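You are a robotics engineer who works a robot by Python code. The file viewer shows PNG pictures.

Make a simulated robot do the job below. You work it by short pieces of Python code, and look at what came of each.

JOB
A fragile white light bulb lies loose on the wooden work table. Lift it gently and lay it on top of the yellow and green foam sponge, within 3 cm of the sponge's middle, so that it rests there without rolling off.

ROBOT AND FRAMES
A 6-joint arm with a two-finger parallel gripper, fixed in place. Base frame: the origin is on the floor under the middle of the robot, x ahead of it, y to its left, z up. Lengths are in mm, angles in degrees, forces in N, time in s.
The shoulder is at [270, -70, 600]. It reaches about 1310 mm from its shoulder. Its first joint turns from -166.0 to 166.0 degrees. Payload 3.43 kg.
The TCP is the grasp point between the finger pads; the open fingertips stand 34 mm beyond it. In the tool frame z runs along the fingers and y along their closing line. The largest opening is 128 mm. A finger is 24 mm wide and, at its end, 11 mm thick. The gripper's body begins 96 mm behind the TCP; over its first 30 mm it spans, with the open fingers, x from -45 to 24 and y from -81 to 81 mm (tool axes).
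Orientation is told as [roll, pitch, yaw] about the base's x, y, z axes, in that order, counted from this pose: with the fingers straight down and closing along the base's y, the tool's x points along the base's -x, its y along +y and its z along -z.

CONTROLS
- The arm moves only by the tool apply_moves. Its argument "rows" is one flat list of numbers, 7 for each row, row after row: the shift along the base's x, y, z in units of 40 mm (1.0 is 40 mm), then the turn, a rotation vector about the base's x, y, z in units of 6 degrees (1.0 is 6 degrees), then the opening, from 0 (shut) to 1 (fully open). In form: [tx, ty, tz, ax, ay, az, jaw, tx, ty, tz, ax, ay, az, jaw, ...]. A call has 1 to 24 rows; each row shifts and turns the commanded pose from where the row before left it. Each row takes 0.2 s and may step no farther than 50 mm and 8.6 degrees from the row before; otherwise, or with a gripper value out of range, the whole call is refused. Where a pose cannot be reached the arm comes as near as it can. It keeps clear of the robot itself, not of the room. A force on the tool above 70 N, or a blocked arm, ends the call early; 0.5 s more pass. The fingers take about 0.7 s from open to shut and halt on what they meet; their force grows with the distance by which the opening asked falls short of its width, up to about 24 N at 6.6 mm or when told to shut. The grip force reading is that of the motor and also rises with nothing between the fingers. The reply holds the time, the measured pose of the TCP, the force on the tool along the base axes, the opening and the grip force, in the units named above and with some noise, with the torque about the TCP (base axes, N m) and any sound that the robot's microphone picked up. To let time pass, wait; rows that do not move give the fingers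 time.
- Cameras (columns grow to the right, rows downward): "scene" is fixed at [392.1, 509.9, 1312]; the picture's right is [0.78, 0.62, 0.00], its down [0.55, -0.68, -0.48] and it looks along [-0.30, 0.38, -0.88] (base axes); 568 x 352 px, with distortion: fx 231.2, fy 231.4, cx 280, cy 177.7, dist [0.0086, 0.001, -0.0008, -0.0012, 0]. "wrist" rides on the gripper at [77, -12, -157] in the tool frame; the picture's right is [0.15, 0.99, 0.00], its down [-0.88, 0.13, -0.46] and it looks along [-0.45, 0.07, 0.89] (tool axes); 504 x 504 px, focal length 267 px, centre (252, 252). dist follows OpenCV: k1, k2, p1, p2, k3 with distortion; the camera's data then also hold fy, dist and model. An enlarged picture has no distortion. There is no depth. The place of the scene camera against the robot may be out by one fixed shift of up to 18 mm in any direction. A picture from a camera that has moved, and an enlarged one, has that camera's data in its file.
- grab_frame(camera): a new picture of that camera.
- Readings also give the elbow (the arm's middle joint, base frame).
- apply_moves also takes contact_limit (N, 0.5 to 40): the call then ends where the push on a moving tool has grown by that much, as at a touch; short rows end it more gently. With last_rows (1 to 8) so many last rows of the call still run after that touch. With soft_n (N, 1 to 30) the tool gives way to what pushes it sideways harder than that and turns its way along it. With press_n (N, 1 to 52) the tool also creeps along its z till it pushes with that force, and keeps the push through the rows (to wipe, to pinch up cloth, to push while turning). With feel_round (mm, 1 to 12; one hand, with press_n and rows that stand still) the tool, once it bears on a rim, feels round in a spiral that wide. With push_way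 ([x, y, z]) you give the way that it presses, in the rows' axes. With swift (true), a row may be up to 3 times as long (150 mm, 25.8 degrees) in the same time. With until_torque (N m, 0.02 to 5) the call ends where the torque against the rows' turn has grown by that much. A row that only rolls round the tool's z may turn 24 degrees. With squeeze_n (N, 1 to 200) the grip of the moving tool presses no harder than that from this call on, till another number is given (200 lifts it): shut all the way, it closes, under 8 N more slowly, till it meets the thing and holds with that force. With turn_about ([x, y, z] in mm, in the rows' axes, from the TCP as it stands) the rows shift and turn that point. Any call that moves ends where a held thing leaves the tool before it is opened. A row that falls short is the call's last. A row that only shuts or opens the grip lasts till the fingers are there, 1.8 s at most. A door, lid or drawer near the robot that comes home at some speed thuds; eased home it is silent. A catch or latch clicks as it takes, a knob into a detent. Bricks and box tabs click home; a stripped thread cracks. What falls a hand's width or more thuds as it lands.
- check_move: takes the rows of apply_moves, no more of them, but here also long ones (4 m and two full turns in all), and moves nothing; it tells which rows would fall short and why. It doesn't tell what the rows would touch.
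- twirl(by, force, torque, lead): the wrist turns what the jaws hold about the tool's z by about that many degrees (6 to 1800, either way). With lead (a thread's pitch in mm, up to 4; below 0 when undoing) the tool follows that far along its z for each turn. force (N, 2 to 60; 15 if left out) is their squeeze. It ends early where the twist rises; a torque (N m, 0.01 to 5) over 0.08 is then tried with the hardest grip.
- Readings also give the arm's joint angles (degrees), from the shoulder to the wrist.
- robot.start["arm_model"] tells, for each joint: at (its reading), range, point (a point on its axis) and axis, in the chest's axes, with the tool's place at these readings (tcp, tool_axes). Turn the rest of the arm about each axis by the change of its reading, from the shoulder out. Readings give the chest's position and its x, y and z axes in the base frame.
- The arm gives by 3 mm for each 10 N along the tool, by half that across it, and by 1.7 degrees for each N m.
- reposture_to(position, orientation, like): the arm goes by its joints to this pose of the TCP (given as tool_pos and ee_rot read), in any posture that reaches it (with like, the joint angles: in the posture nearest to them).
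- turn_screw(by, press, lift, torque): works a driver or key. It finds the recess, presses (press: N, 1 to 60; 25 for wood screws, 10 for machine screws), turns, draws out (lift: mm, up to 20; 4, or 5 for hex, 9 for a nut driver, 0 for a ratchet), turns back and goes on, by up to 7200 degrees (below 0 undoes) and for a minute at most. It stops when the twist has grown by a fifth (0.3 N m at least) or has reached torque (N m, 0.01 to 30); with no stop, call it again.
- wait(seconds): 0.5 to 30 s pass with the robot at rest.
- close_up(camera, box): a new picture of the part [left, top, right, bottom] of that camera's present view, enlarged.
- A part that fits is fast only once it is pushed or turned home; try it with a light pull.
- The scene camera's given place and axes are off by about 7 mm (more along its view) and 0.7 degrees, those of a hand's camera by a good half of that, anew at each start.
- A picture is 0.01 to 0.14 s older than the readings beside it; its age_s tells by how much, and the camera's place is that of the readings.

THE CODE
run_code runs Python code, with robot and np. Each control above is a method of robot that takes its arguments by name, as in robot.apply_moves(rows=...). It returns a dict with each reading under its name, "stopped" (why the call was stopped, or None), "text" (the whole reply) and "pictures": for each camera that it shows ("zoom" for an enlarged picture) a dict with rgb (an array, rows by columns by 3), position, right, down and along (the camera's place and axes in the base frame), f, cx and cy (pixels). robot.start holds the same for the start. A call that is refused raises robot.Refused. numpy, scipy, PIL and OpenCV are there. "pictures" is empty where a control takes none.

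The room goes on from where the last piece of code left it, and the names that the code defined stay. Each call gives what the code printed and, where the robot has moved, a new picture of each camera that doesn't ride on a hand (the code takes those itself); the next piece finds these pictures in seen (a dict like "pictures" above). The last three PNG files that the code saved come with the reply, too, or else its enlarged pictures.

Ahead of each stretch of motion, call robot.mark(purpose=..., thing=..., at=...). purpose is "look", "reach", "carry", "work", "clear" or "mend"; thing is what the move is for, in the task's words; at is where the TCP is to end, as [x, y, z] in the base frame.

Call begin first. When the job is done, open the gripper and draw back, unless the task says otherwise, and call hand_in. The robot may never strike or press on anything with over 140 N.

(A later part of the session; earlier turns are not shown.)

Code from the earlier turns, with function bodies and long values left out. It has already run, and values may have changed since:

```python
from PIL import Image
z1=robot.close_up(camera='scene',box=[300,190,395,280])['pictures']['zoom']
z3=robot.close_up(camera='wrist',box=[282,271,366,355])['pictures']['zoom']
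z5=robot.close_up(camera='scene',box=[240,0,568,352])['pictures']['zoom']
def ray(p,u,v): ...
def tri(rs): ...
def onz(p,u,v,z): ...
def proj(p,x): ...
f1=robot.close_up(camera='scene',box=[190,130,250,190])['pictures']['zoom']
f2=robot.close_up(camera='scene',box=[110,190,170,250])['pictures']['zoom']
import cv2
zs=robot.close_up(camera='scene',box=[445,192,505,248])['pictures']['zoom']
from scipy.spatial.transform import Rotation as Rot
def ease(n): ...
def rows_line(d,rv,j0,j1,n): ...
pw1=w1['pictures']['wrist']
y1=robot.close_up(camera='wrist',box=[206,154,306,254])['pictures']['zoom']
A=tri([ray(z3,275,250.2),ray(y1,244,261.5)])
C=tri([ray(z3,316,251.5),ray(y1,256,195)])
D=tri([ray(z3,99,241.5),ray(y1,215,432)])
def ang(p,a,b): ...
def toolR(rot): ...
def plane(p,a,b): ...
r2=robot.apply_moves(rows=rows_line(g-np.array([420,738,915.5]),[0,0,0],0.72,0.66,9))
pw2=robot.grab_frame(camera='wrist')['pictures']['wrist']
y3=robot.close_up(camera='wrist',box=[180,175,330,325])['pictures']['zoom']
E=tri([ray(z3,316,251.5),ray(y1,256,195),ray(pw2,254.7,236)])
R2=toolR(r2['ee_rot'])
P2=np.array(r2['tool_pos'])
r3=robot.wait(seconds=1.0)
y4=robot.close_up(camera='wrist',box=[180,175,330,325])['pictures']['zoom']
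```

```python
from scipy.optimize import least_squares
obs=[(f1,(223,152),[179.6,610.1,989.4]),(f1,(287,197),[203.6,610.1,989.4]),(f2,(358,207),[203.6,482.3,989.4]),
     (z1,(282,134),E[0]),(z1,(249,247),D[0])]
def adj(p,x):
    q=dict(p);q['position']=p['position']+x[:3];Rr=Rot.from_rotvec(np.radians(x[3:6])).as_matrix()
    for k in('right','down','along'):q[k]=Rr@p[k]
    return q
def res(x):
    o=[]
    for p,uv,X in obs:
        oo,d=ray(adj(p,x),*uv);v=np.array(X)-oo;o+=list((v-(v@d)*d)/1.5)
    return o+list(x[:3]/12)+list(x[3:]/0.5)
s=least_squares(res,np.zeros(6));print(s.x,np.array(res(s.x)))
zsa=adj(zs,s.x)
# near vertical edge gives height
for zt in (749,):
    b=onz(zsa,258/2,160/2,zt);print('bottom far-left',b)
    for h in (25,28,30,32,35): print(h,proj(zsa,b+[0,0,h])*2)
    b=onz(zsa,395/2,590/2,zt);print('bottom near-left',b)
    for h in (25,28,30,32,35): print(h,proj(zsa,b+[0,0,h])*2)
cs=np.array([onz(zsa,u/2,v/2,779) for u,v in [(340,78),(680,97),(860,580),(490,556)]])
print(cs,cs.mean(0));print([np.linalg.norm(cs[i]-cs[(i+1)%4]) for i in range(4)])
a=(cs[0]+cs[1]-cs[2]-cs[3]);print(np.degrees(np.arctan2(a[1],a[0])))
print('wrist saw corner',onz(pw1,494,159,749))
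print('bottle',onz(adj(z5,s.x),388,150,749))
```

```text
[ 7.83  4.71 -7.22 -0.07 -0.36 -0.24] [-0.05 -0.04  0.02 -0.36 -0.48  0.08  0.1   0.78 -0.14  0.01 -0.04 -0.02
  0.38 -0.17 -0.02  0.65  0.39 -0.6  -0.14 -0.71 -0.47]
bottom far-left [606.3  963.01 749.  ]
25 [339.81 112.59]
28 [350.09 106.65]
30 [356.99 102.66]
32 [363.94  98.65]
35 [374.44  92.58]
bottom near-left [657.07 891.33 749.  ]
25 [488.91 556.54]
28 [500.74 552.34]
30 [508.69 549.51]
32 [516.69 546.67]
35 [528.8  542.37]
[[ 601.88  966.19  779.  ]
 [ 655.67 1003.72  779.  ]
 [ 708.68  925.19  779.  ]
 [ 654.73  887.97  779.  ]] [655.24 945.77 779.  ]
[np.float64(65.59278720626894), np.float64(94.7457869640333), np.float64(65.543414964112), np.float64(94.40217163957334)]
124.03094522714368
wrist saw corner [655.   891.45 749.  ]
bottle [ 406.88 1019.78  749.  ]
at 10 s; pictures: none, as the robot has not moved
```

```python
u=np.array([np.cos(np.radians(124)),np.sin(np.radians(124)),0])
S=np.array([655.2,945.8,778.])
Pa=np.array([424.4,737.3,792.6]);Pb=S+u*(26-3.4);Pb[2]=862
ctrl=[Pa,Pa+[0,0,95],np.array([520,780,900.]),Pb+[-20,-60,35],Pb]
from math import comb
def bez(t): return sum(comb(4,i)*t**i*(1-t)**(4-i)*ctrl[i] for i in range(5))
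n=18;sv=ease(n);pts=np.array([bez(t) for t in sv])
yaw=16*np.clip((sv-0.1)/0.9,0,1)
rows=[]
for i in range(n): rows+=list((pts[i+1]-pts[i])/40)+[0,0,(yaw[i+1]-yaw[i])/6,0]
rows=[float(x) for x in rows]
print(np.linalg.norm(np.diff(pts,axis=0),axis=1))
c=robot.check_move(rows=rows);print(c['text'])
if 'every row' in c['text']:
    robot.mark(purpose='carry',thing='white light bulb',at=Pb.tolist())
    r4=robot.apply_moves(rows=rows);print(r4['text'])
    pw4=robot.grab_frame(camera='wrist')['pictures']['wrist']
    Image.fromarray(pw4['rgb']).resize((1008,1008),Image.BICUBIC).save('w4.png')
    y5=robot.close_up(camera='wrist',box=[180,175,330,325])['pictures']['zoom']
    Image.fromarray(y5['rgb']).resize((1008,1008),Image.BICUBIC).save('y5.png')
```

```text
[ 2.86  8.17 12.49 15.74 18.58 21.96 26.3  31.02 35.03 37.26 37.07 34.39
 29.71 23.84 17.71 11.95  6.83  2.22]
would fall short: row 10, 11, 12, 13, 14, 15, 16, 17 (row 10: joint 5 at its end (1 is at the shoulder); short by 34.0 mm and 1.0 degrees; no clear posture reaches the last pose from here)
at 10 s; pictures: scene
```

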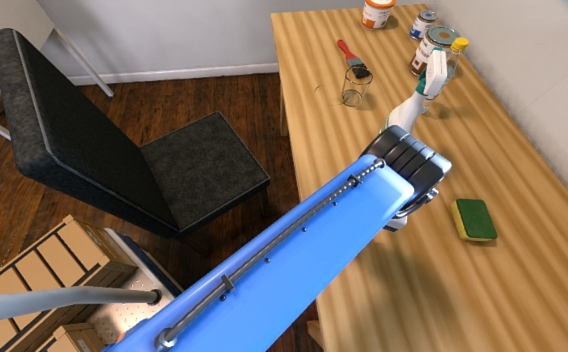

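```python
am=robot.start['arm_model']
ch=np.array(r3['chest position']);chA=np.array(r3['chest axes']).T
at=np.array(am['at']);pt=np.array(am['point']);axs=np.array(am['axis']);rg=np.array(am['range'])
T0=np.array(am['tool_axes']).T
def fk(q):
    R=np.eye(3);t=np.zeros(3)
    for i in range(7):
        if np.linalg.norm(axs[i])<.5: continue
        Ri=Rot.from_rotvec(axs[i]/np.linalg.norm(axs[i])*np.radians(q[i]-at[i])).as_matrix()
        t=t+R@(pt[i]-Ri@pt[i]);R=R@Ri
    return ch+chA@(R@np.array(am['tcp'])+t),chA@R@T0
qn=np.array(r3['joint angles']);print(fk(qn)[0],r3['tool_pos'])
idx=[0,1,3,4,5,6]
def ik(P,R,q0):
    def f(x):
        q=np.zeros(7);q[idx]=x;p,Rr=fk(q)
        return list(p-P)+list(Rot.from_matrix(Rr@R.T).as_rotvec()*300)
    s=least_squares(f,np.clip(q0[idx],rg[idx,0]+.1,rg[idx,1]-.1),bounds=(rg[idx,0],rg[idx,1]));q=np.zeros(7);q[idx]=s.x
    return q,np.linalg.norm(s.fun)
def uh(phi): return np.array([np.cos(np.radians(phi)),np.sin(np.radians(phi)),0])
def Rt(phi,th,rho=0):
    R=toolR([0,0,phi-180]);y=R[:,1].copy()
    R=Rot.from_rotvec(y*np.radians(th)).as_matrix()@R
    a=uh(phi)*np.cos(np.radians(13))+np.array([0,0,np.sin(np.radians(13))])
    return Rot.from_rotvec(-a*np.radians(rho)).as_matrix()@R
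print(Rt(108,45),Rt(108,45,8)[:,2])
for phi in (95,100,108,116,124):
  for th in (40,45,50,55):
    for rho in (0,):
        R=Rt(phi,th,rho);dome=S+uh(phi)*26+[0,0,29.3]
        P=dome-R@[0,0,15]
        q,e=ik(P,R,qn);q2,e2=ik(P+[0,0,25],R,qn)
        print(phi,th,rho,q,round(e,1),'| +25',round(q2[3],1),round(e2,1))
for th in (15,30,45,50,55):
    R=Rt(108,th);print(th,ik(E[0]-R@[0,0,15],R,qn))
```

```text
[423.15 737.46 795.51] [424.1, 737.0, 792.9]
[[-0.22  0.95 -0.22]
 [ 0.67  0.31  0.67]
 [ 0.71  0.   -0.71]] [-0.11  0.71 -0.7 ]
95 40 0 [-65.38  51.22   0.    33.7   21.37  60.69 145.63] 0.0 | +25 27.7 0.0
95 45 0 [-64.87  47.69   0.    42.46  26.74  52.12 140.51] 0.0 | +25 38.4 0.0
95 50 0 [-64.38  45.25   0.    49.13  33.49  45.01 134.12] 0.0 | +25 45.9 0.0
95 55 0 [-63.93  43.5    0.    54.59  42.07  39.12 125.95] 0.0 | +25 51.8 0.0
100 40 0 [-64.74  52.98   0.    30.18  24.28  64.49 140.58] 0.0 | +25 22.7 0.0
100 45 0 [-64.15  49.16   0.    39.6   29.96  56.05 135.11] 0.0 | +25 35.1 0.0
100 50 0 [-63.59  46.64   0.    46.49  36.82  49.37 128.66] 0.0 | +25 43.0 0.0
100 55 0 [-63.07  44.85   0.    52.04  45.13  44.   120.84] 0.0 | +25 49.1 0.0
108 40 0 [-63.82  57.59   0.    20.74  27.99  72.7  134.37] 0.0 | +25 9.7 3.9
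108 45 0 [-63.11  52.39   0.    33.24  33.9   63.49 128.16] 0.0 | +25 27.3 0.0
108 50 0 [-62.45  49.54   0.    40.88  40.6   57.2  121.88] 0.0 | +25 36.8 0.0
108 55 0 [-61.84  47.63   0.    46.74  48.22  52.42 114.85] 0.0 | +25 43.5 0.0
116 40 0 [-63.05  62.98   0.     9.74  31.27  80.91 129.63] 7.0 | +25 9.7 14.5
116 45 0 [-62.25  57.81   0.    22.2   36.58  73.15 123.91] 0.0 | +25 9.7 2.6
116 50 0 [-61.5   53.69   0.    32.67  42.98  66.19 117.37] 0.0 | +25 26.9 0.0
116 55 0 [-60.82  51.39   0.    39.41  49.9   61.56 111.02] 0.0 | +25 35.3 0.0
124 40 0 [-62.42  63.32   0.     9.74  34.65  83.64 122.47] 19.1 | +25 9.7 26.5
124 45 0 [-61.56  63.93   0.     9.74  39.21  82.25 121.04] 8.9 | +25 9.7 16.1
124 50 0 [-60.75  62.07   0.    15.34  44.26  78.64 117.25] 0.0 | +25 9.7 6.1
124 55 0 [-60.02  57.     0.    28.12  50.75  71.95 109.65] 0.0 | +25 20.6 0.0
15 (array([-76.71,  24.52,   0.  ,  78.6 ,   8.59,  64.18, 145.83]), np.float64(2.7402334751317216e-13))
30 (array([-74.02,  19.54,   0.  ,  89.42,  22.23,  47.62, 134.34]), np.float64(4.758973790718104e-13))
45 (array([-71.37,  16.47,   0.  ,  99.1 ,  47.1 ,  35.17, 110.94]), np.float64(3.035066266805912e-13))
50 (array([-70.54,  15.94,   0.  , 102.02,  58.83,  32.99,  99.59]), np.float64(6.055668956981053e-13))
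55 (array([-69.78,  15.67,   0.  , 104.77,  71.7 ,  32.27,  87.06]), np.float64(4.275533060706338e-13))
at 10 s; pictures: none, as the robot has not moved
```

```python
def rows_path(Ps,Rs,js):
    out=[]
    for i in range(len(Ps)-1):
        rv=np.degrees(Rot.from_matrix(Rs[i+1]@Rs[i].T).as_rotvec())
        out+=list((Ps[i+1]-Ps[i])/40)+list(rv/6)+[js[i+1]]
    return [float(x) for x in out]
dome=np.array([423.8,740.5,778.4])
Pn=np.array([424.4,737.2,792.7]);Rn=Rt(108.1,0)
off0=Rn.T@(dome-Pn);off1=np.array([0.5,0.0,16]);print(off0)
n=11;sv=ease(n)
Rs=[Rt(108.1,50*t) for t in sv];Ps=[dome-R@(off0+(off1-off0)*t) for R,t in zip(Rs,sv)]
rows=[0,0,0,0,0,0,0.58]+rows_path(Ps,Rs,[0.58]*(n+1))
c=robot.check_move(rows=rows);print(c['text'],Ps[-1])
if 'every row' in c['text']:
    robot.mark(purpose='mend',thing='white light bulb',at=Ps[-1].tolist())
    r5=robot.apply_moves(rows=rows);print(r5['text'])
    pw5=robot.grab_frame(camera='wrist')['pictures']['wrist']
    Image.fromarray(pw5['rgb']).resize((1008,1008),Image.BICUBIC).save('w5.png')
    y5=robot.close_up(camera='wrist',box=[180,175,330,325])['pictures']['zoom']
    Image.fromarray(y5['rgb']).resize((1008,1008),Image.BICUBIC).save('y5.png')
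```

```text
[ 3.32  0.45 14.3 ]
every row is in reach [427.71 728.54 788.3 ]
time_s: 13.0
tool_pos: [429.5, 727.7, 788.0]
ee_rot: [-0.3, 49.6, -72.4]
force: [0.2, 0.0, -0.1]
moment: [0.01, 0.04, 0.01]
opening: 74.6
finger_force: 0.0
joint angles: [-70.7, 15.8, 0.0, 101.7, 57.5, 33.1, 101.2]
elbow: [335.8, 117.8, 1138.9]
joints allow a turn about the tool's z of: [70.0, -270.0]
chest position: [270.1, 1.9, 599.0]
chest axes: [[1.0, 0.0, -0.0013], [0.0, 1.0, -0.0011], [0.0013, 0.0011, 1.0]]
at 13 s; pictures: scene, w5.png, y5.png
```

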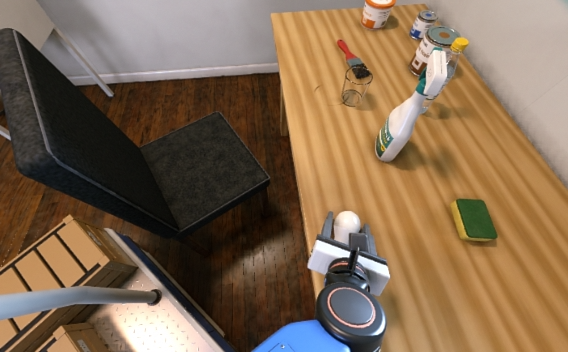

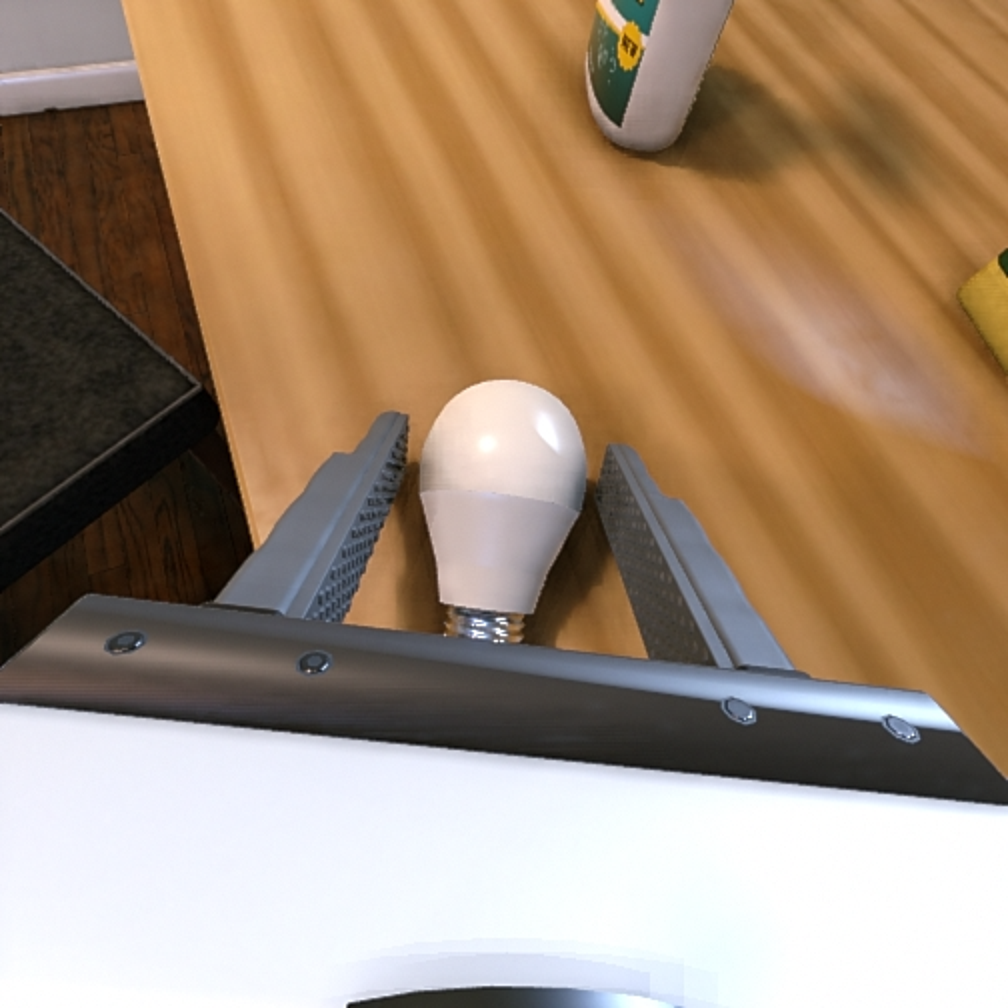

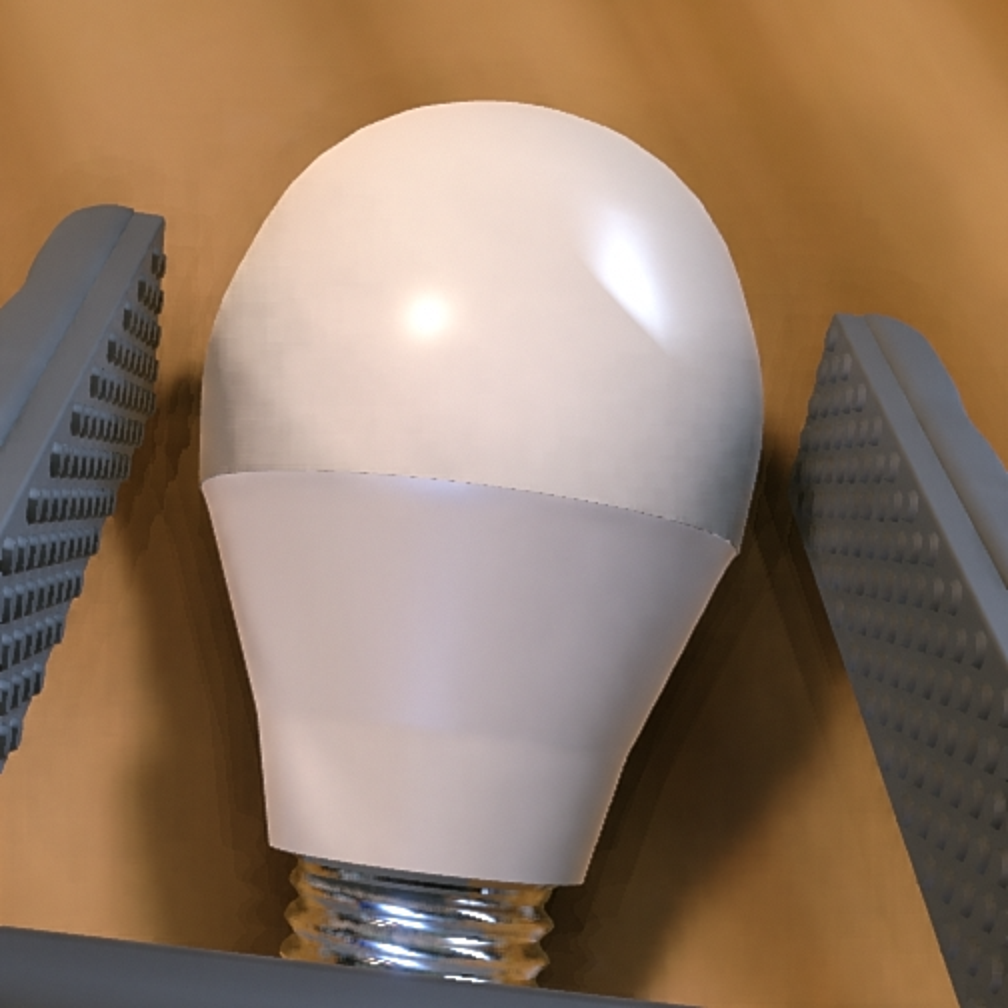

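```python
R5=toolR(r5['ee_rot']);P5=np.array(r5['tool_pos'])
print(R5[:,2],'dome in tool',R5.T@(dome-P5),proj(y5,dome)*2)
A2=tri([ray(y1,244,261.5),ray(y5,235,259),ray(z3,275,250.2)]);print('seam',A2)
print('sponge far-left bottom (wrist)',onz(pw5,479,149,749))
phi=113
Rend=Rt(phi,50);offd=R5.T@(dome-P5)
Pplace=S+uh(phi)*26+[0,0,29.4]-Rend@offd
Pa=P5.copy();Pb=Pplace+[0,0,25];print(Pplace,Pb)
ctrl=[Pa,Pa+[0,0,85],np.array([520,790,885.]),Pb+[-25,-50,30],Pb]
n=17;sv=ease(n);Ps=[bez(t) for t in sv]
Rs=[Rt(108.1+(phi-108.1)*t,50) for t in sv]
crow=rows_path(Ps,Rs,[0]*(n+1))
print(np.array(Ps))
c=robot.check_move(rows=crow);print(c['text'])
if 'every row' in c['text']:
    robot.mark(purpose='reach',thing='white light bulb',at=P5.tolist())
    r6=robot.apply_moves(rows=[0,0,0,0,0,0,0]*6,squeeze_n=6);print(r6['text'])
```

```text
[-0.24  0.72 -0.65] dome in tool [ 1.71 -1.47 16.83] [485.8  429.23]
seam (array([426.58, 727.55, 780.38]), [1.5, 1.9, 1.7], [306.5, 183.0, 542.1])
sponge far-left bottom (wrist) [604.17 966.12 749.  ]
[651.87 957.42 816.91] [651.87 957.42 841.91]
[[429.5  727.7  788.  ]
 [429.54 727.73 790.86]
 [430.11 728.12 798.99]
 [432.42 729.78 811.09]
 [438.08 733.97 825.32]
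 [448.57 742.05 839.7 ]
 [464.75 755.12 852.43]
 [486.49 773.62 862.2 ]
 [512.61 797.12 868.32]
 [541.01 824.25 870.73]
 [569.17 852.91 869.85]
 [594.65 880.68 866.44]
 [615.65 905.38 861.43]
 [631.32 925.49 855.76]
 [641.79 940.38 850.31]
 [647.95 950.23 845.84]
 [650.98 955.69 842.92]
 [651.87 957.42 841.91]]
every row is in reach
time_s: 15.8
tool_pos: [429.9, 727.8, 787.7]
ee_rot: [-0.3, 50.0, -72.4]
force: [-0.3, -0.3, 1.1]
mean force: [-0.12, 0.05, 0.02]
moment: [-0.01, -0.01, -0.03]
opening: 57.3
finger_force: 6.3
joint angles: [-70.6, 15.8, 0.0, 101.8, 58.1, 33.0, 100.6]
elbow: [335.8, 117.8, 1138.9]
joints allow a turn about the tool's z of: [70.0, -270.0]
chest position: [270.1, 1.9, 599.0]
chest axes: [[1.0, 0.0, -0.0013], [0.0, 1.0, -0.0012], [0.0013, 0.0012, 1.0]]
at 16 s; pictures: scene
```

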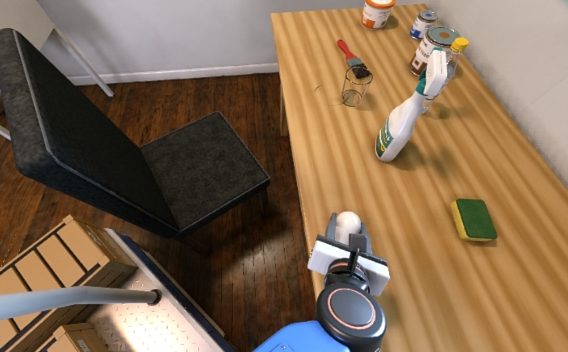

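```python
y6=robot.close_up(camera='wrist',box=[180,175,330,325])['pictures']['zoom']
Pb=Pplace+[0,0,45]
ctrl=[Pa,Pa+[0,0,85],np.array([520,790,890.]),Pb+[-25,-50,20],Pb]
Ps=[bez(t) for t in sv]
crow=rows_path(Ps,Rs,[0]*(n+1))
c=robot.check_move(rows=crow);print(c['text'])
if 'every row' in c['text']:
    robot.mark(purpose='carry',thing='white light bulb',at=Pb.tolist())
    r7=robot.apply_moves(rows=crow);print(r7['text'])
    pw7=robot.grab_frame(camera='wrist')['pictures']['wrist']
    Image.fromarray(pw7['rgb']).resize((1008,1008),Image.BICUBIC).save('w7.png')
    y7=robot.close_up(camera='wrist',box=[180,175,330,325])['pictures']['zoom']
    Image.fromarray(np.hstack([y6['rgb'],y7['rgb']])).save('y7.png')
    s7=robot.close_up(camera='scene',box=[425,160,555,280])['pictures']['zoom']
    Image.fromarray(s7['rgb']).resize((1136,702),Image.BICUBIC).save('s7.png')
```

```text
every row is in reach
time_s: 19.5
tool_pos: [651.7, 958.7, 862.1]
ee_rot: [-0.2, 49.9, -67.4]
force: [-0.1, -0.4, -0.6]
moment: [-0.03, -0.01, -0.01]
opening: 57.3
finger_force: 6.0
joint angles: [-61.9, 54.2, 0.0, 25.6, 39.6, 68.8, 125.0]
elbow: [501.8, 365.1, 897.0]
joints allow a turn about the tool's z of: [40.0, -290.0]
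chest position: [270.4, 2.6, 598.9]
chest axes: [[1.0, 0.0, -0.0018], [0.0, 1.0, -0.0024], [0.0018, 0.0024, 1.0]]
at 20 s; pictures: scene, w7.png, y7.png, s7.png
```

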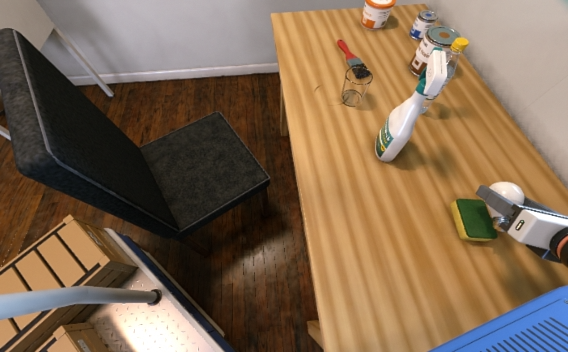

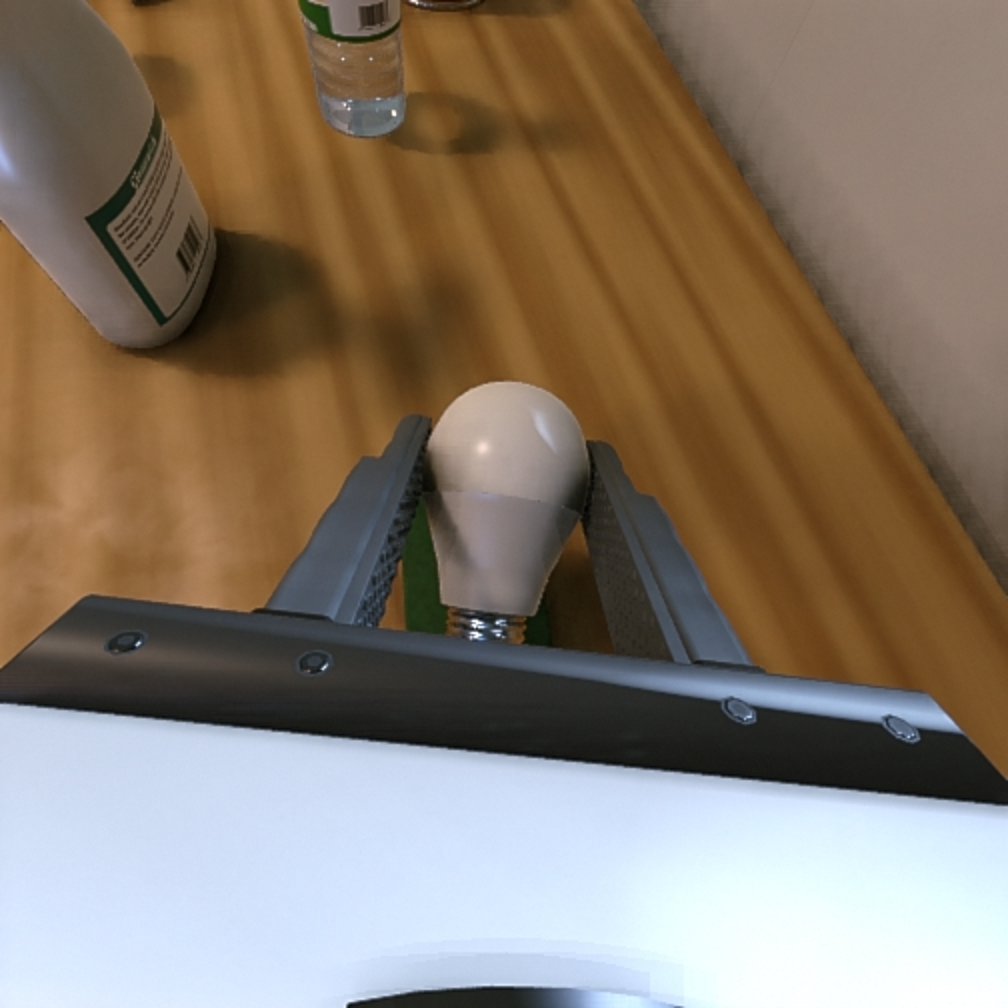

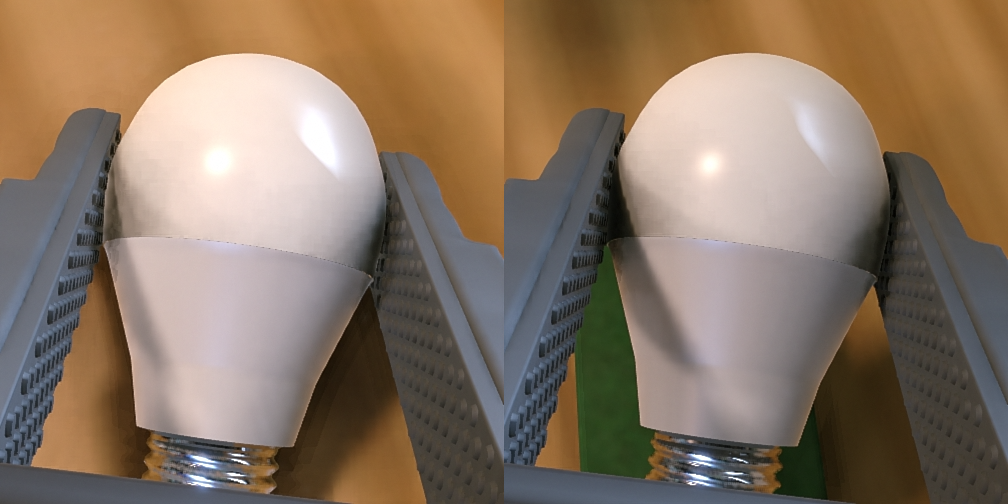

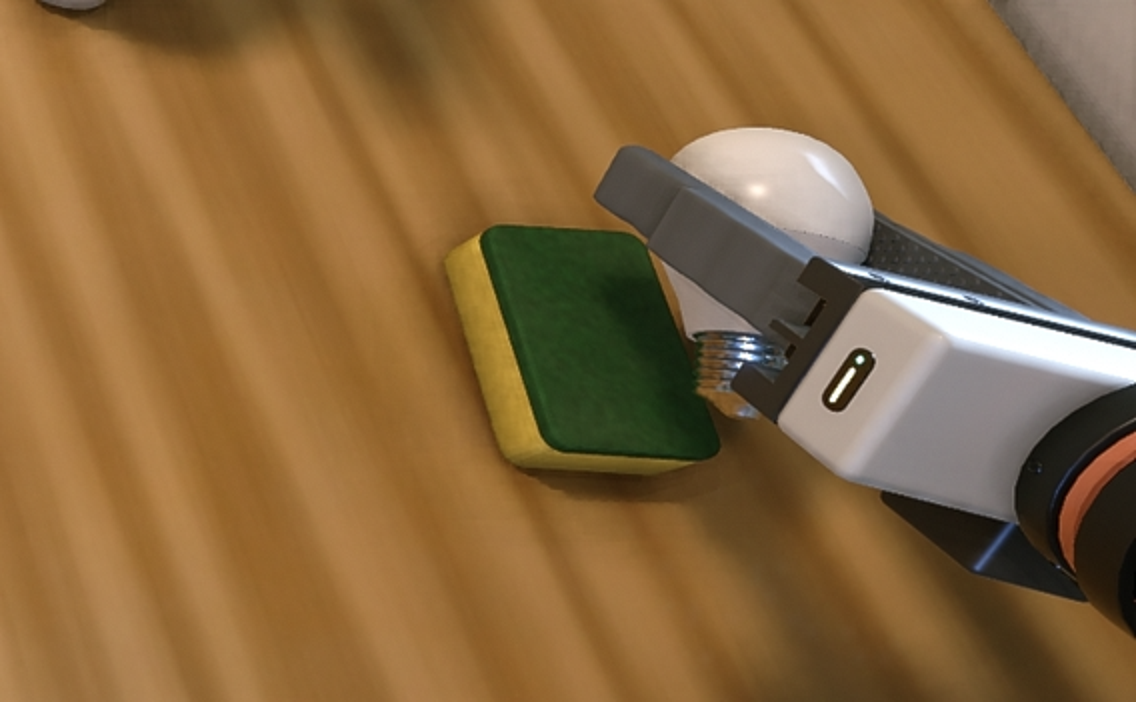

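```python
R7=toolR(r7['ee_rot']);P7=np.array(r7['tool_pos'])
R6=toolR(r6['ee_rot']);P6=np.array(r6['tool_pos'])
dome_t=R6.T@(dome+[0.8,0.3,0.5]-P6);cap_t=R6.T@(D[0]-P6);print(dome_t,cap_t)
dome7=P7+R7@dome_t;cap7=P7+R7@cap_t
v=np.array([u[1],-u[0],0])
print('dome',dome7,'rel',(dome7-S)@u,(dome7-S)@v,'cap',cap7,(cap7-S)@u,(cap7-S)@v)
for zt in (775,779):
  for uv in [(74,365),(80,465),(311,410),(319,492)]:
    X=onz(y7,*uv,zt);print(zt,uv,X,round((X-S)@u,1),round((X-S)@v,1))
s7a=adj(s7,s.x)
im=cv2.resize(s7['rgb'],(1136,702),interpolation=cv2.INTER_CUBIC)
def dot(im,p,X,c,k=2):
    q=proj(p,X)*k;cv2.circle(im,(int(q[0]),int(q[1])),4,c,-1)
for X in list(cs)+[S]: dot(im,s7a,X,(255,0,0))
dot(im,s7a,dome7,(0,0,255));dot(im,s7a,cap7,(0,0,255))
for sx in (12,-12):
    for yy in (-28.6,-39.6): dot(im,s7a,P7+R7@[sx,yy,34],(0,255,0))
Image.fromarray(im).save('s7o.png')
```

```text
[ 2.25 -1.04 16.38] [-54.63  -1.4  -22.9 ]
dome [645.32 971.19 853.27] rel 26.572028858564288 6.004269917366774 cap [670.74 909.54 835.06] -38.753215229265024 -7.395352319852233
775 (74, 365) [618.08 939.87 775.  ] 15.8 -34.1
775 (80, 465) [634.22 917.27 775.  ] -11.9 -33.3
775 (311, 410) [682.17 961.72 775.  ] -1.9 31.3
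775 (319, 492) [694.21 942.55 775.  ] -24.5 30.5
779 (74, 365) [618.89 939.05 779.  ] 14.7 -33.9
779 (80, 465) [634.77 916.81 779.  ] -12.6 -33.1
779 (311, 410) [681.94 960.55 779.  ] -2.7 30.4
779 (319, 492) [693.78 941.68 779.  ] -25.0 29.7
at 20 s; pictures: s7o.png
```

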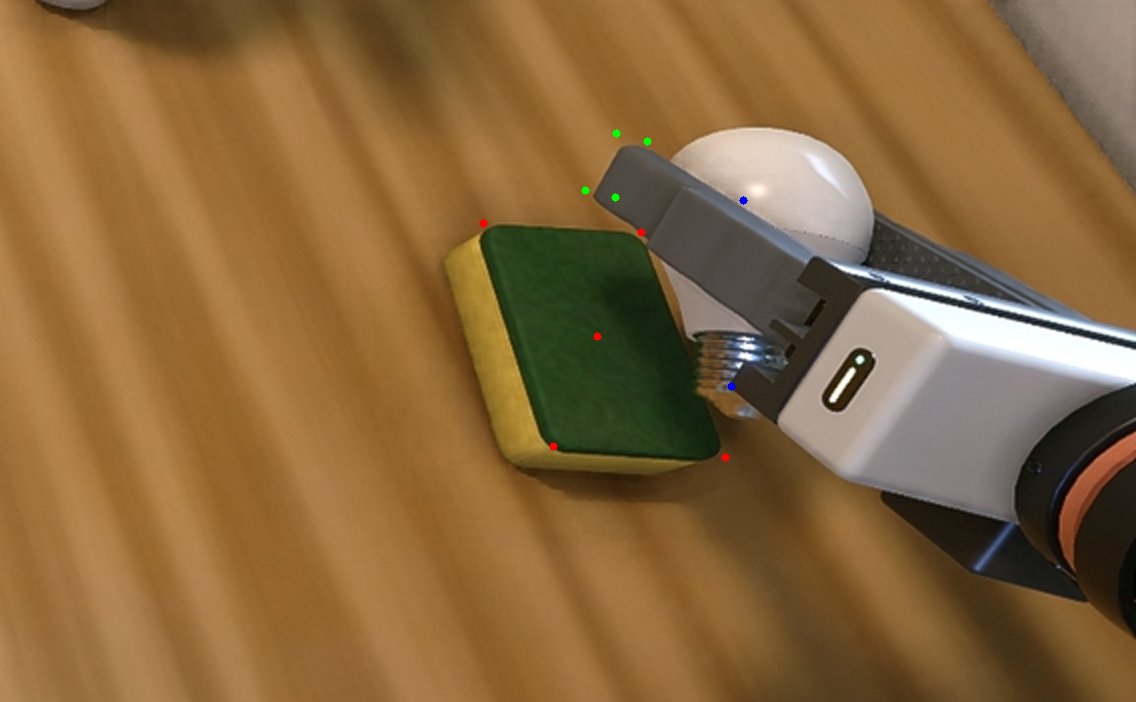

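```python
dz=[3,5,5,5,5,5,5,4,2.5,1.5]+[1]*10
lat=-3*v+0.7*u
rows=[]
for i,d in enumerate(dz):
    l=lat/5 if i<5 else np.zeros(3)
    rows+=[l[0]/40,l[1]/40,-d/40,0,0,0,0]
rows=[float(x) for x in rows]
robot.mark(purpose='carry',thing='white light bulb',at=[float(P7[0]+lat[0]),float(P7[1]+lat[1]),816.0])
r8=robot.apply_moves(rows=rows,contact_limit=1.2);print(r8['text'],r8['stopped'])
y8=robot.close_up(camera='wrist',box=[180,175,330,325])['pictures']['zoom']
Image.fromarray(np.hstack([y7['rgb'],y8['rgb']])).save('y8.png')
s8=robot.close_up(camera='scene',box=[440,180,530,255])['pictures']['zoom']
Image.fromarray(s8['rgb']).resize((1136,702),Image.BICUBIC).save('s8.png')
```

```text
time_s: 22.9
tool_pos: [648.2, 958.4, 819.4]
ee_rot: [-0.1, 49.9, -67.4]
force: [0.2, -0.1, 0.6]
moment: [-0.01, 0.0, -0.02]
opening: 57.3
finger_force: 6.4
joint angles: [-62.0, 51.5, 0.0, 36.4, 41.9, 62.6, 119.4]
elbow: [494.7, 350.6, 919.9]
joints allow a turn about the tool's z of: [50.0, -290.0]
chest position: [270.3, 2.6, 598.9]
chest axes: [[1.0, 0.0, -0.0017], [0.0, 1.0, -0.0023], [0.0017, 0.0023, 1.0]]
stopped in row 14: the force on the tool changed by as much as was asked; the commanded pose now lies on the row's line, as far along as the tool got stopped in row 14: the force on the tool changed by as much as was asked; the commanded pose now lies on the row's line, as far along as the tool got
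at 23 s; pictures: scene, y8.png, s8.png
```

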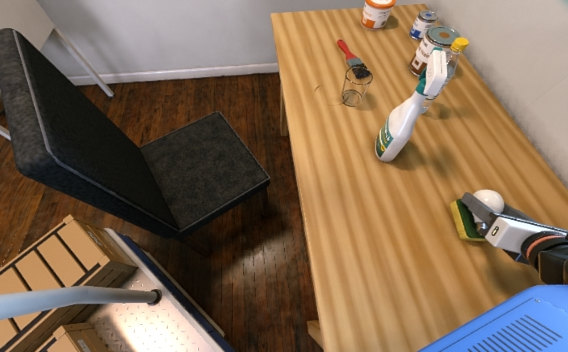

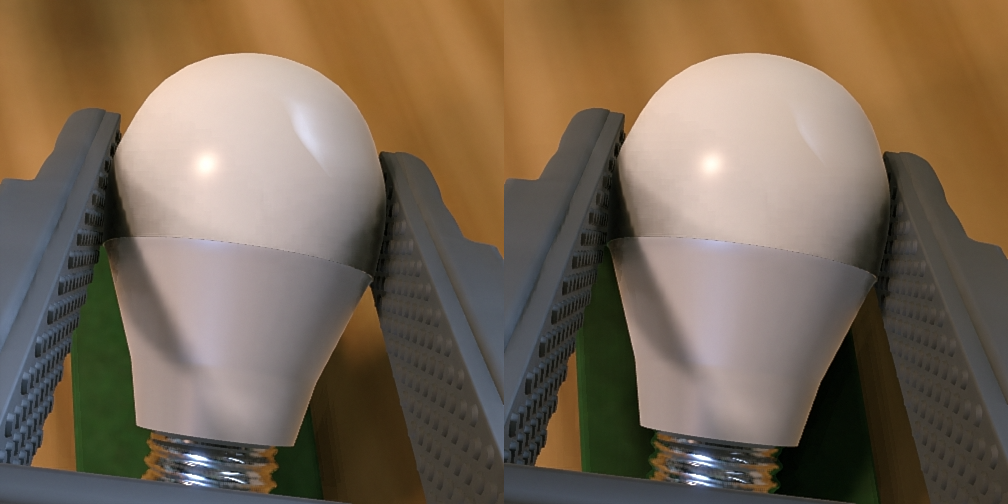

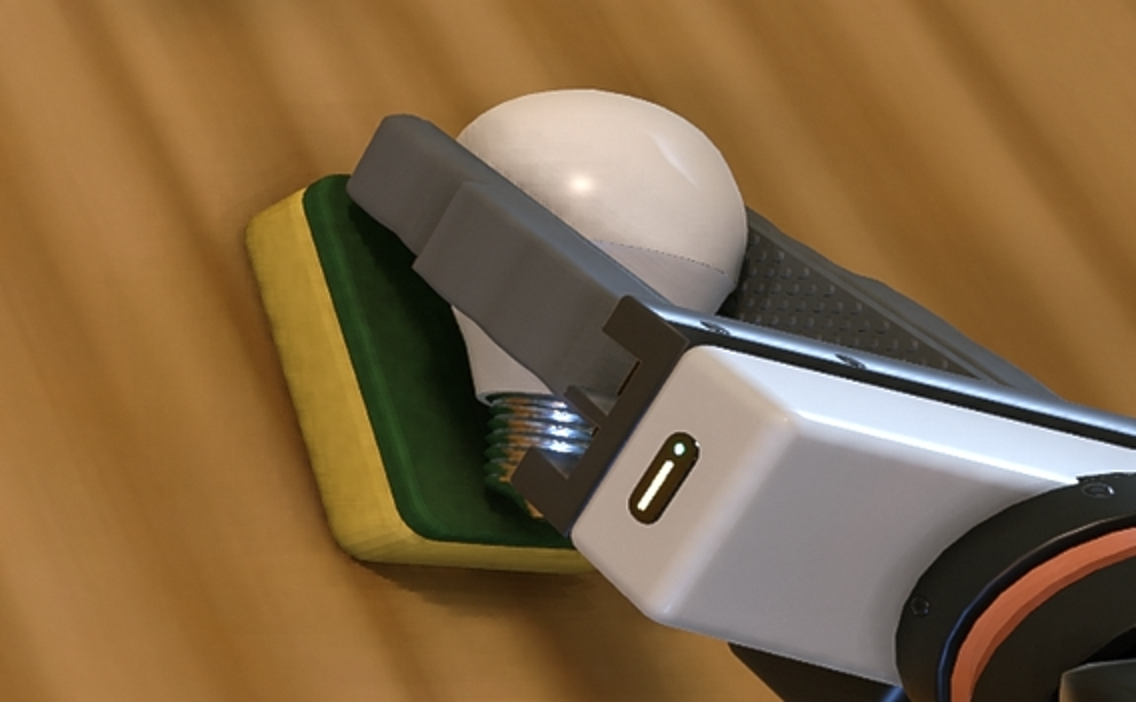

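```python
r9=robot.wait(seconds=0.6);print(r9['text'])
R8=toolR(r9['ee_rot']);P8=np.array(r9['tool_pos'])
d8=P8+R8@dome_t;c8=P8+R8@cap_t
print('dome',d8,(d8-S)@u,(d8-S)@v,'cap',c8,(c8-S)@u,(c8-S)@v)
```

```text
time_s: 23.5
tool_pos: [648.2, 958.4, 819.4]
ee_rot: [-0.1, 49.9, -67.4]
force: [-0.3, 0.0, 0.6]
mean force: [-0.55, 0.38, 0.37]
moment: [-0.01, 0.0, 0.0]
opening: 57.3
finger_force: 6.7
joint angles: [-62.0, 51.5, 0.0, 36.4, 41.9, 62.6, 119.4]
elbow: [494.7, 350.6, 919.9]
chest position: [270.3, 2.6, 598.9]
chest axes: [[1.0, 0.0, -0.0017], [0.0, 1.0, -0.0023], [0.0017, 0.0023, 1.0]]
dome [641.84 970.9  810.57] 28.276253281487218 2.9631886228067685 cap [667.2  909.22 792.36] -37.03510370785729 -10.503566535775104
at 23 s; pictures: scene
```

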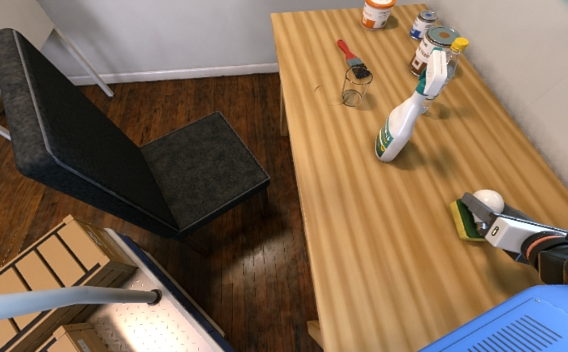

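```python
robot.mark(purpose='clear',thing='white light bulb',at=P8.tolist())
r10=robot.apply_moves(rows=[0,0,0,0,0,0,0.48, 0,0,0,0,0,0,0.53, 0,0,0,0,0,0,0.60]);print(r10['text'])
ya=robot.close_up(camera='wrist',box=[180,175,330,325])['pictures']['zoom']
import time;time.sleep(1.0)
yb=robot.close_up(camera='wrist',box=[180,175,330,325])['pictures']['zoom']
Image.fromarray(np.hstack([y8['rgb'],ya['rgb'],yb['rgb']])).save('y9.png')
s9=robot.close_up(camera='scene',box=[440,180,530,255])['pictures']['zoom']
Image.fromarray(s9['rgb']).resize((1136,702),Image.BICUBIC).save('s9.png')
```

```text
time_s: 24.4
tool_pos: [648.0, 957.7, 817.7]
ee_rot: [0.1, 50.0, -67.2]
force: [-0.2, 0.0, -0.6]
mean force: [-0.16, 0.2, 0.02]
moment: [0.03, 0.02, 0.01]
opening: 76.3
finger_force: 0.2
joint angles: [-62.0, 51.3, 0.0, 36.8, 42.0, 62.3, 119.0]
elbow: [494.7, 351.6, 924.0]
joints allow a turn about the tool's z of: [50.0, -290.0]
chest position: [270.3, 2.6, 598.9]
chest axes: [[1.0, 0.0, -0.0017], [0.0, 1.0, -0.0023], [0.0017, 0.0023, 1.0]]
at 24 s; pictures: scene, y9.png, s9.png
```

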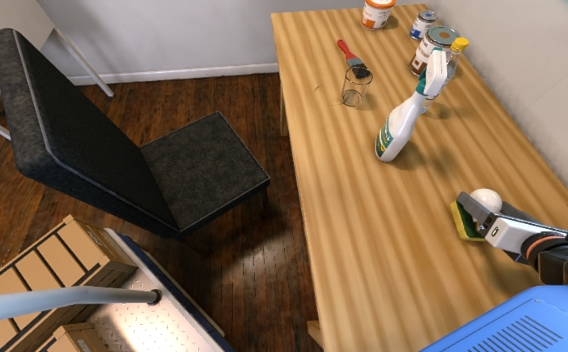

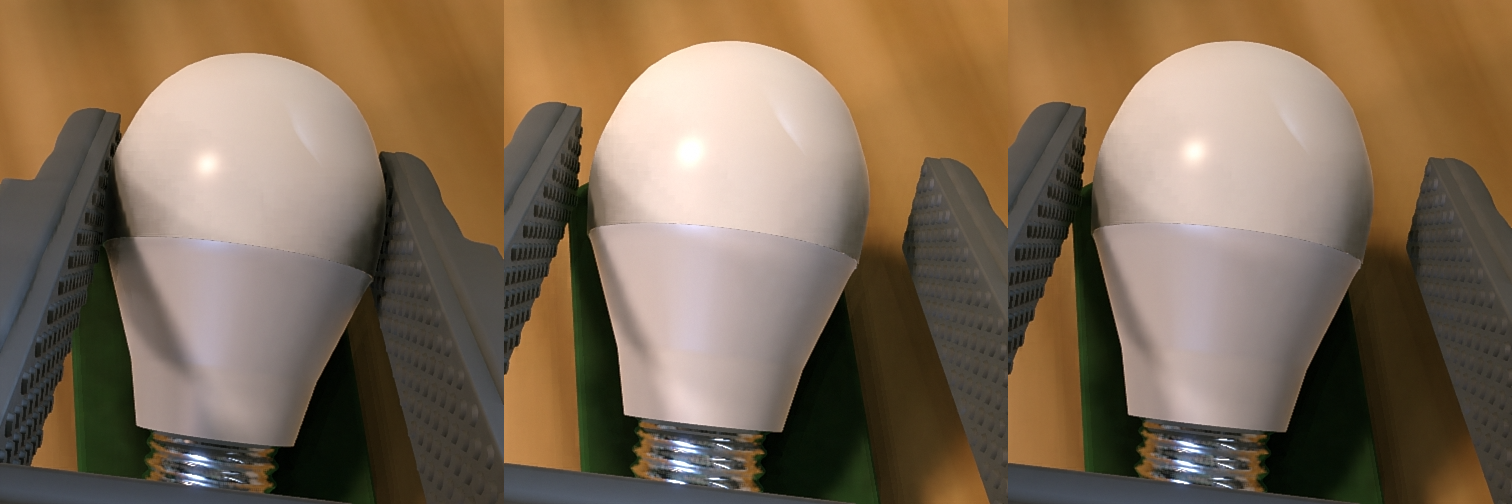

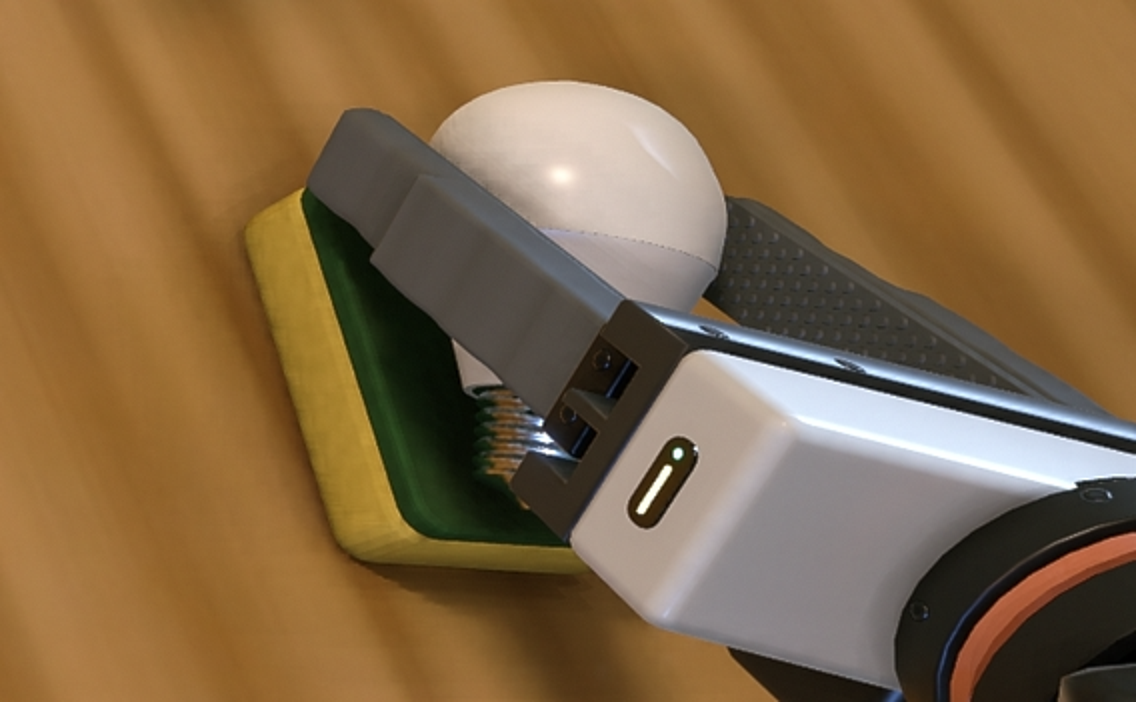

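```python
r11=robot.wait(seconds=1.0)
yc=robot.close_up(camera='wrist',box=[180,175,330,325])['pictures']['zoom']
def bc(p):
    g=p['rgb'].astype(int);m=((g[...,2]>115)&(g[...,0]>150)&(g[...,0]-g[...,2]<75)).astype(np.uint8)
    m[300:]=0
    nn,lab,st,ce=cv2.connectedComponentsWithStats(m);k=1+np.argmax(st[1:,4]);return st[k],ce[k]
for p in (ya,yb,yc):print(bc(p))
Image.fromarray(np.hstack([yb['rgb'],yc['rgb']])).save('y10.png')
still=abs(bc(yc)[0][0]+bc(yc)[0][2]-bc(yb)[0][0]-bc(yb)[0][2])<=3 and abs(bc(yc)[0][1]-bc(yb)[0][1])<=3
back=np.array([35,-90,115.])
rows=rows_line(back,[0,0,0],0.60,1.0,10)
c=robot.check_move(rows=rows);print(c['text'],still)
if still and 'every row' in c['text']:
    robot.mark(purpose='clear',thing='white light bulb',at=(np.array(r11['tool_pos'])+back).tolist())
    r12=robot.apply_moves(rows=rows);print(r12['text'])
    pwf=robot.grab_frame(camera='wrist')['pictures']['wrist']
    Image.fromarray(pwf['rgb']).resize((1008,1008),Image.BICUBIC).save('wf.png')
    sf=robot.close_up(camera='scene',box=[440,180,530,255])['pictures']['zoom']
    Image.fromarray(sf['rgb']).resize((1136,702),Image.BICUBIC).save('sf.png')
```

```text
(array([   90,    41,   267,   259, 53832], dtype=int32), array([216.68, 172.28]))
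(array([   91,    41,   250,   259, 49898], dtype=int32), array([212.19, 168.13]))
(array([   88,    42,   254,   258, 51059], dtype=int32), array([211.09, 169.85]))
every row is in reach True
time_s: 28.0
tool_pos: [683.4, 866.7, 933.7]
ee_rot: [-0.4, 50.3, -67.3]
force: [0.1, 0.1, 0.8]
moment: [-0.02, 0.0, 0.0]
opening: 126.8
finger_force: 0.0
joint angles: [-57.3, 43.1, 0.0, 39.1, 42.5, 69.9, 119.6]
elbow: [498.0, 283.8, 988.6]
joints allow a turn about the tool's z of: [50.0, -290.0]
chest position: [270.3, 2.3, 598.9]
chest axes: [[1.0, -0.0001, -0.0017], [0.0001, 1.0, -0.0019], [0.0017, 0.0019, 1.0]]
at 28 s; pictures: scene, y10.png, wf.png, sf.png
```

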